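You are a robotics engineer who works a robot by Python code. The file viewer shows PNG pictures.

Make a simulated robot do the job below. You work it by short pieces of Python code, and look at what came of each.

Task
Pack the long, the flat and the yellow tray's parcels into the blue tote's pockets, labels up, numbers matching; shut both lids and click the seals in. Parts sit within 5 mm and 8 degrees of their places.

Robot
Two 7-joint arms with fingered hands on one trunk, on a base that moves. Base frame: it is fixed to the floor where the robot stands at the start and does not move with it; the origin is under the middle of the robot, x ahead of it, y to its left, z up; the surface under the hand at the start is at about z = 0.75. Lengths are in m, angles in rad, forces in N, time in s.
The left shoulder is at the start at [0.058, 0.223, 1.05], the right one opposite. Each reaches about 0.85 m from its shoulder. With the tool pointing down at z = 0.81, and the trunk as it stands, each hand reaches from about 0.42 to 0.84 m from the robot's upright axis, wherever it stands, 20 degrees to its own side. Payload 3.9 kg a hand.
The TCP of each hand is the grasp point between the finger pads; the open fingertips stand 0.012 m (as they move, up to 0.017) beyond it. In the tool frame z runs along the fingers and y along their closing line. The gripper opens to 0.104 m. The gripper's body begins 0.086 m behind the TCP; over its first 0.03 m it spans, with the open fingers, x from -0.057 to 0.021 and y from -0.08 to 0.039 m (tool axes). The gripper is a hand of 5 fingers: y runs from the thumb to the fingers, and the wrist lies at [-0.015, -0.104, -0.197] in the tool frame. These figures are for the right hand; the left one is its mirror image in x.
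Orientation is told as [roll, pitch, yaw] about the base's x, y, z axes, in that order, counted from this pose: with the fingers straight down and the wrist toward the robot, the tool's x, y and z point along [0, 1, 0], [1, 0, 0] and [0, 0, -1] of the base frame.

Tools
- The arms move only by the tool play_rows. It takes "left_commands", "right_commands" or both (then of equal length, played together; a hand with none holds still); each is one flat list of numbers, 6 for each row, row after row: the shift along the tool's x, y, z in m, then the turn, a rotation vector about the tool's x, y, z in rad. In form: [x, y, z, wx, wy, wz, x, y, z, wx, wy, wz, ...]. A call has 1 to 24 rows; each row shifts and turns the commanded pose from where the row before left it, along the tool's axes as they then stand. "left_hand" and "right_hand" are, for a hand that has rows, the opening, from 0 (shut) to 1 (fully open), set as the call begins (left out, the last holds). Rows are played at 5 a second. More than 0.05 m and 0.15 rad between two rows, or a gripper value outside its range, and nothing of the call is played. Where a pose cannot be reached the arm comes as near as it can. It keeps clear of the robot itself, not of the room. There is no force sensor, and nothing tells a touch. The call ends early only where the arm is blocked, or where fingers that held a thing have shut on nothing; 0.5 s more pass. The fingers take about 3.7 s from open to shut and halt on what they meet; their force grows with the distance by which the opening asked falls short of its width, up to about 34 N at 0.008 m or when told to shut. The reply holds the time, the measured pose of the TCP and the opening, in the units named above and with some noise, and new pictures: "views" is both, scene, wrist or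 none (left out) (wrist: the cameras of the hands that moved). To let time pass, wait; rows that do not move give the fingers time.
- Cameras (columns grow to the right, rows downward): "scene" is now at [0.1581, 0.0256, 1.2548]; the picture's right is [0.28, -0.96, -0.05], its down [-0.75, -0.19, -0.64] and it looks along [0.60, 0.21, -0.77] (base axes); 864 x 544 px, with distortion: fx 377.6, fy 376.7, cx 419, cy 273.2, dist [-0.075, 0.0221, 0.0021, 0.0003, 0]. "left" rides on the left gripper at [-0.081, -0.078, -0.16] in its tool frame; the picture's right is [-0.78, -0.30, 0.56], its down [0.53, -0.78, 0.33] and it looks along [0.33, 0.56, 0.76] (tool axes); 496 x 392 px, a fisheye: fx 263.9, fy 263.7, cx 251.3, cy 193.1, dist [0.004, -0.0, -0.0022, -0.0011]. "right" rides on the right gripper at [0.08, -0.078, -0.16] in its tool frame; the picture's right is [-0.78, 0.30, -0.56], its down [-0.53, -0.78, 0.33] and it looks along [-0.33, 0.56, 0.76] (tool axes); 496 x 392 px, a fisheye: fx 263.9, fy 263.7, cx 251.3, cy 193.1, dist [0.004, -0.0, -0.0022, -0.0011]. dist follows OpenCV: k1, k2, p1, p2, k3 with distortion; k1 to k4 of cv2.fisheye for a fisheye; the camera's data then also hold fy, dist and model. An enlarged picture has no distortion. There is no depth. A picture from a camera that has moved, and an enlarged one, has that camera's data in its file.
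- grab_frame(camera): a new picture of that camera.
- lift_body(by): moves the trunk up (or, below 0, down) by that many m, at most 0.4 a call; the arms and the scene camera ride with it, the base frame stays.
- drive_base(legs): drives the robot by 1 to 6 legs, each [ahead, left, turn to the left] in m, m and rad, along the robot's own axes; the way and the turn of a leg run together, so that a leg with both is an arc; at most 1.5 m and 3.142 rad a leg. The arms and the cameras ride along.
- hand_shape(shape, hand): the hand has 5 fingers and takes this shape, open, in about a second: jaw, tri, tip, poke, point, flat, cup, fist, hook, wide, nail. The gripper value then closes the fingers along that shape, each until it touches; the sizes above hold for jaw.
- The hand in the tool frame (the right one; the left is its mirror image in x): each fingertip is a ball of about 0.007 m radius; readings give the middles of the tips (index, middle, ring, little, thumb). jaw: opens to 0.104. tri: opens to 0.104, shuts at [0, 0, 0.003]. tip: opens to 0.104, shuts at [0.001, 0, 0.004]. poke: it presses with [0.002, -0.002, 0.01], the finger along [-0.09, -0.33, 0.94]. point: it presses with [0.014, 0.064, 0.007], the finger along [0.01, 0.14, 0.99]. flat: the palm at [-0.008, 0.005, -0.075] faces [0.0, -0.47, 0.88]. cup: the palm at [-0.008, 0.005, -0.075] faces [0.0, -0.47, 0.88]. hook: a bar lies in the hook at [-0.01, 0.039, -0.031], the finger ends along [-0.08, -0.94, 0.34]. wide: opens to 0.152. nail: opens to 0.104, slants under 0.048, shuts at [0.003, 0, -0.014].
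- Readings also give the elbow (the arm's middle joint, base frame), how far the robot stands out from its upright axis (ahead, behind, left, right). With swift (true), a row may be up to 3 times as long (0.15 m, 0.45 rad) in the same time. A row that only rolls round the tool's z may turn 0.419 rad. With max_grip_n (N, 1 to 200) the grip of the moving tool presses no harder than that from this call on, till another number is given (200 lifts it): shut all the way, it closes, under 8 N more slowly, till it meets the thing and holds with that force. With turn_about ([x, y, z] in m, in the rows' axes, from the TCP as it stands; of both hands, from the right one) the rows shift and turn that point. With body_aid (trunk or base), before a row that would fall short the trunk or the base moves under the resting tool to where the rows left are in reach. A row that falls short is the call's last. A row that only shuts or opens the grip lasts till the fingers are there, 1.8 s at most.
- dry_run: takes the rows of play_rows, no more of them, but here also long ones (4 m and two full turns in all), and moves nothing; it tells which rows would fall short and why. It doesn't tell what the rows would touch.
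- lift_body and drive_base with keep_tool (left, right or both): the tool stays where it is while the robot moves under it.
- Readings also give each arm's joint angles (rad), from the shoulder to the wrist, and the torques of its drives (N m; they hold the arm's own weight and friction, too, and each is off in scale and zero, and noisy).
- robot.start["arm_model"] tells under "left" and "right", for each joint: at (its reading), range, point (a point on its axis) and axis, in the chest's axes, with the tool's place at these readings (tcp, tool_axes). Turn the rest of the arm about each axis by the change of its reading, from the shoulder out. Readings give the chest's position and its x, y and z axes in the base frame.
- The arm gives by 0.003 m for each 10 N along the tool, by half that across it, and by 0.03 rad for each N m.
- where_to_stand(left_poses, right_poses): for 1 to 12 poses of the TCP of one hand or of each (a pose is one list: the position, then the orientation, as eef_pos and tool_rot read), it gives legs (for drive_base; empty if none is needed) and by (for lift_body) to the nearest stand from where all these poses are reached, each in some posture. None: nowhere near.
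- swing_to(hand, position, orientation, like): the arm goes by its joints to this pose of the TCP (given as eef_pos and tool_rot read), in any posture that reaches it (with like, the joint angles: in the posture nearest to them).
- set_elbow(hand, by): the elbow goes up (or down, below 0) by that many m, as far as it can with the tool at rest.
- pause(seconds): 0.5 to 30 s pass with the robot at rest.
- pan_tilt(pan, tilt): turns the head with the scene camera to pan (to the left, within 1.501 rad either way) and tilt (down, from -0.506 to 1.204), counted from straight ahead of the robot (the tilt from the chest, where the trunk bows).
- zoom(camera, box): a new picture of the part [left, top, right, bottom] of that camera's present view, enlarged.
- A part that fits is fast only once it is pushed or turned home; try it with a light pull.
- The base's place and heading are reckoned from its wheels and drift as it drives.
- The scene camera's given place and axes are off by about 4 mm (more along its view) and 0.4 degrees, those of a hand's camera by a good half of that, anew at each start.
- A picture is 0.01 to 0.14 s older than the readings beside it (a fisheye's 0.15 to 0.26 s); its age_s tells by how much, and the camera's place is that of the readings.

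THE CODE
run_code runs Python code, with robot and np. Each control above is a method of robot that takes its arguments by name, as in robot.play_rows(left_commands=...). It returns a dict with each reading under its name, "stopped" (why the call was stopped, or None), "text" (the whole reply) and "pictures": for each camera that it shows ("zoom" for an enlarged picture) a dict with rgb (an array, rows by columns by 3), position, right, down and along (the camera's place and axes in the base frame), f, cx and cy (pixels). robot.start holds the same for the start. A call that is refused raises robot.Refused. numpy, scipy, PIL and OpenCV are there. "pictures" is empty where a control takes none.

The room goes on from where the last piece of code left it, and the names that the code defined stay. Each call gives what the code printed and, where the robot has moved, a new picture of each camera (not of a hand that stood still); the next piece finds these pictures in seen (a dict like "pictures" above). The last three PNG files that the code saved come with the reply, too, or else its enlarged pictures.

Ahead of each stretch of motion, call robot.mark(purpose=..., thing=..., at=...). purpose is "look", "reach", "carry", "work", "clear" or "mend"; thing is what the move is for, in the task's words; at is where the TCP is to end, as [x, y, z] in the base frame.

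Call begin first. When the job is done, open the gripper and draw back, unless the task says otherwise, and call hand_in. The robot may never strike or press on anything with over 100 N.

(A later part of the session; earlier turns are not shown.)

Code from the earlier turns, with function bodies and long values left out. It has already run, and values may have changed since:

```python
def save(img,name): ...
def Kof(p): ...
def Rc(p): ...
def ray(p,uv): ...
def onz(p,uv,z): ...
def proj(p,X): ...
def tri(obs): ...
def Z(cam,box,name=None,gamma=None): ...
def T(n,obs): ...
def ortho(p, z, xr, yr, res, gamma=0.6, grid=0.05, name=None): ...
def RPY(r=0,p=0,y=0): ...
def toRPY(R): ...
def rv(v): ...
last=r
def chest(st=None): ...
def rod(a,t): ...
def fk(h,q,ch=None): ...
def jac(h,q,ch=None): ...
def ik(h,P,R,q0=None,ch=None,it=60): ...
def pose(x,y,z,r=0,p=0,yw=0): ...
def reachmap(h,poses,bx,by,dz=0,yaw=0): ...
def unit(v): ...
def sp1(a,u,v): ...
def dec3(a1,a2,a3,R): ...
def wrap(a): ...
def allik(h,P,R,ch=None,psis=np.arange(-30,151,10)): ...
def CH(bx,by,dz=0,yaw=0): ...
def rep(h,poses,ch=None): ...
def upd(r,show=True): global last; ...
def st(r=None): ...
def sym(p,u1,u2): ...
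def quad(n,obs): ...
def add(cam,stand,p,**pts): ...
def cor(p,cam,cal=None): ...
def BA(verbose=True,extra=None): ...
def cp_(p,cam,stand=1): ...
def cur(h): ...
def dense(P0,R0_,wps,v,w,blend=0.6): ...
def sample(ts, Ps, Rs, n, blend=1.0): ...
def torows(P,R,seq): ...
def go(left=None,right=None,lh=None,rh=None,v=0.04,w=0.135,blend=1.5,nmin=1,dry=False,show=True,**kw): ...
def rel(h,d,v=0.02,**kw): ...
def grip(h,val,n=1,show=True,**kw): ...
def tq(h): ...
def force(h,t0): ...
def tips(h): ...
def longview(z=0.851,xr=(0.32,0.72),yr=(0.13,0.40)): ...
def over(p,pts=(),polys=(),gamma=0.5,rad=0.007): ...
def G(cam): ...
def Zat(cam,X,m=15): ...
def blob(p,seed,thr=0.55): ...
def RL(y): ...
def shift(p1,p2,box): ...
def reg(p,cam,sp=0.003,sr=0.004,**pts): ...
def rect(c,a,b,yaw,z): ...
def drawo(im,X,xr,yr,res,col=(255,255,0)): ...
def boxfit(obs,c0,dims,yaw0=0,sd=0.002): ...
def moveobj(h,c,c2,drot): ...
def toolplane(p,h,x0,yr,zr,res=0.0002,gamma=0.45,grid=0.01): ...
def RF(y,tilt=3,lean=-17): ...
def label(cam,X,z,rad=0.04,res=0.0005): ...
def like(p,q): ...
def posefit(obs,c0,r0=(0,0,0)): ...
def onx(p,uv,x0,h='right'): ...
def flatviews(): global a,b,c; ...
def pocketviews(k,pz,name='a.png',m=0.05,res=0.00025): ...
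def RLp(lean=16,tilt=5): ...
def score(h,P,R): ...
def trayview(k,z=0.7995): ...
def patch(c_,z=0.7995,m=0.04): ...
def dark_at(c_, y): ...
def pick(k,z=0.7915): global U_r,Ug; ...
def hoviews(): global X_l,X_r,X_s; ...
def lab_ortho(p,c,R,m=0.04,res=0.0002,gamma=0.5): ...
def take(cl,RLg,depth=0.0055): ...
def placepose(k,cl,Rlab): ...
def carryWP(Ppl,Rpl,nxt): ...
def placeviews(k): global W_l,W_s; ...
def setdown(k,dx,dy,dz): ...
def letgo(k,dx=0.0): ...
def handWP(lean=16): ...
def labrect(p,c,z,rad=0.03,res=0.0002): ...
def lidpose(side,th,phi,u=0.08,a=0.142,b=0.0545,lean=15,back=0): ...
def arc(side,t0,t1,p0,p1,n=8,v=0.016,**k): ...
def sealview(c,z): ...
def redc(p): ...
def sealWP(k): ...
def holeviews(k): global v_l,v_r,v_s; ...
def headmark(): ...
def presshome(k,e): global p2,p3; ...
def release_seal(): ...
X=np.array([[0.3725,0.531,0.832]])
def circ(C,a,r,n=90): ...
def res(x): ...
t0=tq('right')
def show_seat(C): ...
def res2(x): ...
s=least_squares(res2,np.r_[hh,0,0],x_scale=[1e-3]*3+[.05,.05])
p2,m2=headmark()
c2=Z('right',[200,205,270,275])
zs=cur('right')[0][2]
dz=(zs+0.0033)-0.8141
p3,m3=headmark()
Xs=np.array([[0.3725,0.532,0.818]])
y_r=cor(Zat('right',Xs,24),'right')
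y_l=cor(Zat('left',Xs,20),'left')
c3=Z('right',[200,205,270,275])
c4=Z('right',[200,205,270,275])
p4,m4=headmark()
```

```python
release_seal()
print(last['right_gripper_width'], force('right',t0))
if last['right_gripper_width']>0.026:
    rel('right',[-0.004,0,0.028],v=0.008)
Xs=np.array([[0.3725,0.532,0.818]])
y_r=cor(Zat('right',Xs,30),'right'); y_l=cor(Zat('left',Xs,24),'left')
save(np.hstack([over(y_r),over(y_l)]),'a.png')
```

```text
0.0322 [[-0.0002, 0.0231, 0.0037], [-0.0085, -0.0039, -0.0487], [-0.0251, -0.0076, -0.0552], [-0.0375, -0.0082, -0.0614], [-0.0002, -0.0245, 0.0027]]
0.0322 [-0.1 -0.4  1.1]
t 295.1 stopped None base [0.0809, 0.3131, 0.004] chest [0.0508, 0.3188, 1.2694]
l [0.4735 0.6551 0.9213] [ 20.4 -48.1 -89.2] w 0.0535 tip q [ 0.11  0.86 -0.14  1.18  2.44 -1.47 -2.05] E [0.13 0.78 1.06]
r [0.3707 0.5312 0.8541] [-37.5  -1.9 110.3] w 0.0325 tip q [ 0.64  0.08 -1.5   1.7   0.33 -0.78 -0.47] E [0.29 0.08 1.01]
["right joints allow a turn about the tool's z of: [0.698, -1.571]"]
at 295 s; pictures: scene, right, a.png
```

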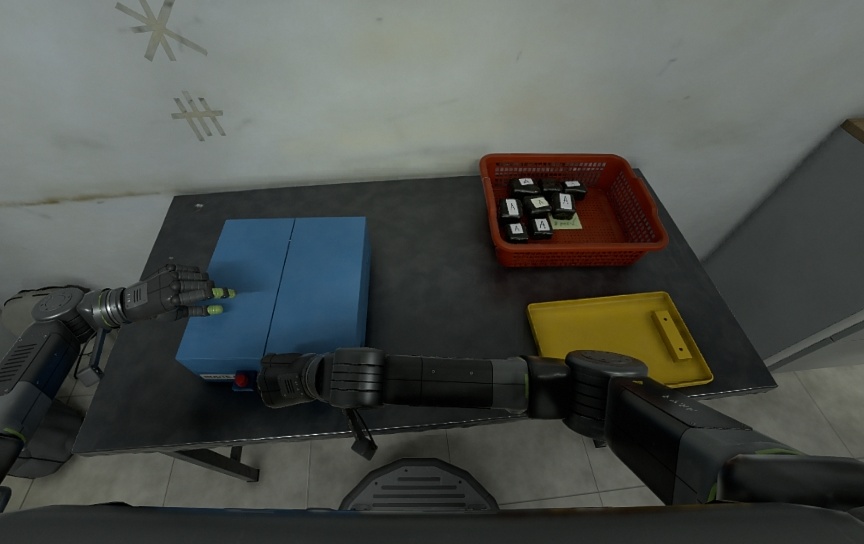

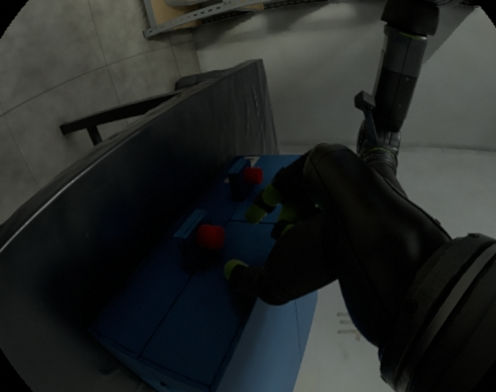

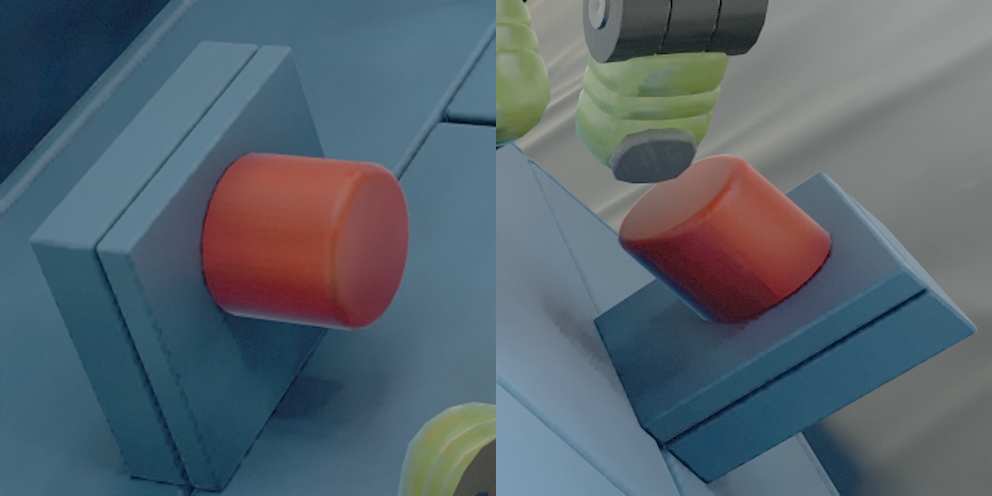

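```python
Pr,Rr=cur('right'); Pl,Rl=cur('left')
wr=[(Pr+[-0.005,-0.01,0.07],Rr),(np.array([0.43,0.27,0.98]),RF(75,0,-25))]
wl=[(Pl+[0,0.01,0.05],Rl),(Pl+[-0.01,0.06,0.10],Rl)]
r=go(left=wl,right=wr,dry=True,v=0.035)
if 'every row is in reach' in r['text']:
    robot.mark(purpose='clear',thing='blue tote',at=wr[-1][0].tolist())
    go(left=wl,right=wr,lh=1,rh=1,v=0.028,max_grip_n=200)
```

```text
DRY 12 every row is in reach
left fingertips at the last pose, as now bent (base frame): [[0.466, 0.687, 1.045], [0.455, 0.75, 1.052], [0.468, 0.761, 1.058], [0.475, 0.77, 1.064], [0.464, 0.733, 0.995]]
right fingertips at the last pose, as now bent (base frame): [[0.438, 0.292, 0.976], [0.418, 0.269, 1.026], [0.428, 0.263, 1.04], [0.435, 0.26, 1.052], [0.426, 0.247, 0.977]]
t 299.1 stopped None base [0.0809, 0.3131, 0.004] chest [0.0503, 0.318, 1.271]
l [0.4639 0.7122 1.0224] [ 20.4 -48.1 -89. ] w 0.1022 tip q [ 0.06  1.01  0.07  1.26  2.51 -1.56 -1.85] E [0.12 0.82 1.09]
r [0.4299 0.2691 0.9805] [-25.2  -0.4  75. ] w 0.0974 tip q [ 0.68  0.66 -1.05  2.35  0.58 -1.29 -0.09] E [ 0.27 -0.09  1.07]
["left joints allow a turn about the tool's z of: [1.396, -1.571]", "right joints allow a turn about the tool's z of: [2.269, -4.189]"]
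at 299 s; pictures: scene, right, left
```

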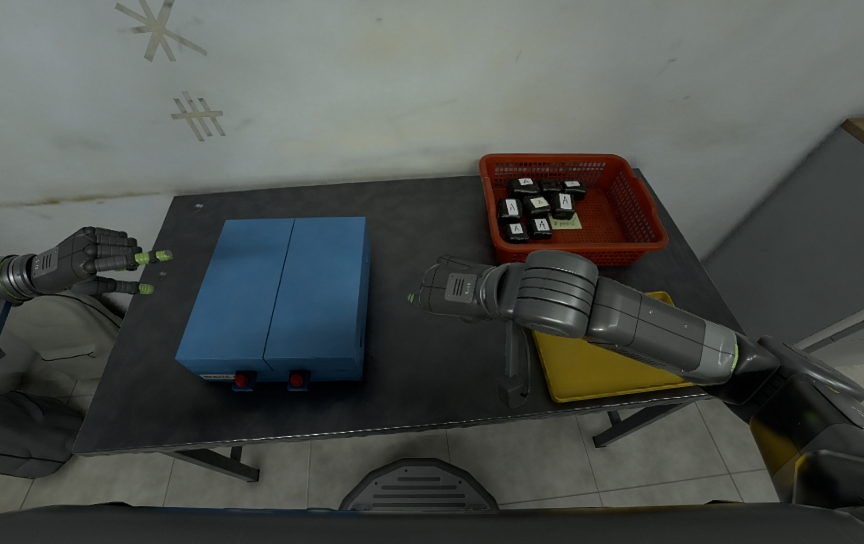

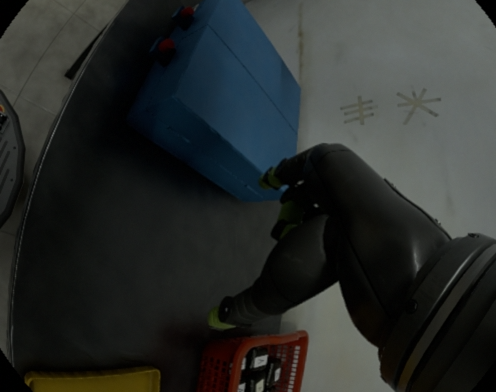

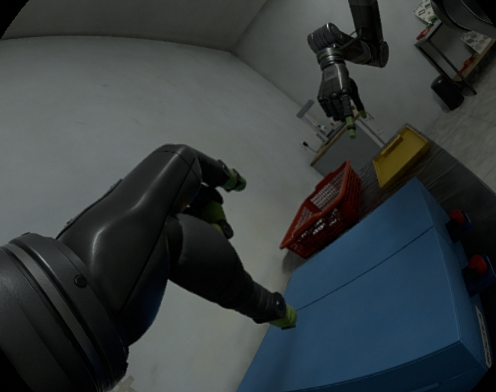

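```python
save(over(Z('scene',[190,330,350,430])),'a.png')
save(np.hstack([over(Z('right',[130,0,220,90])),over(Z('left',[405,195,495,305]))[:496]]) if False else over(Z('right',[130,0,220,90])),'b.png')
save(over(Z('left',[395,200,495,300])),'c.png')
```

```text
at 302 s; pictures: a.png, b.png, c.png
```

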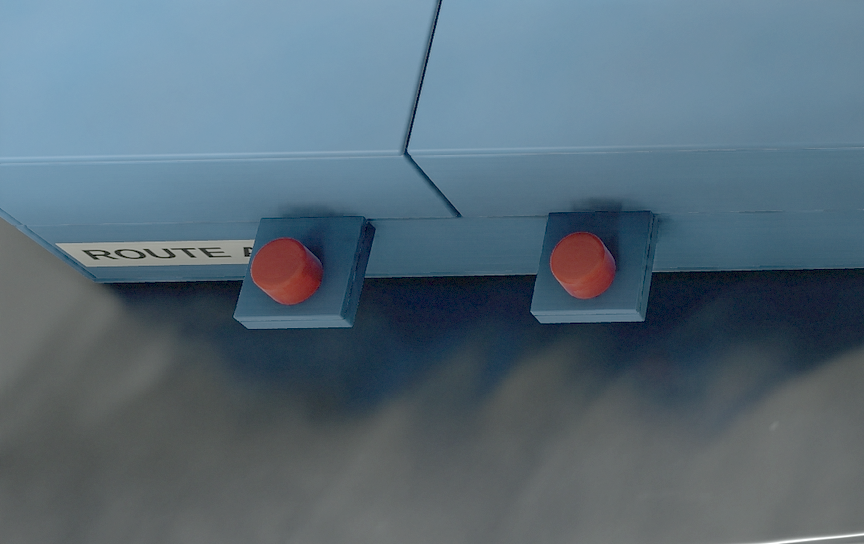

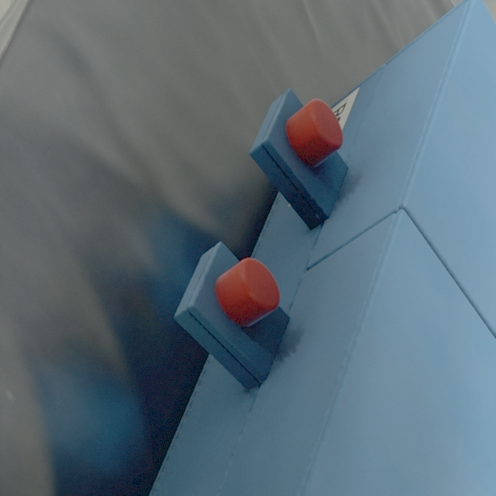

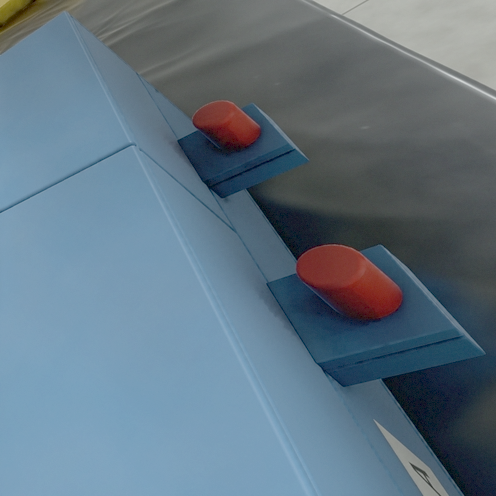

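Request:
hand_in()

```text
Handed in.
```

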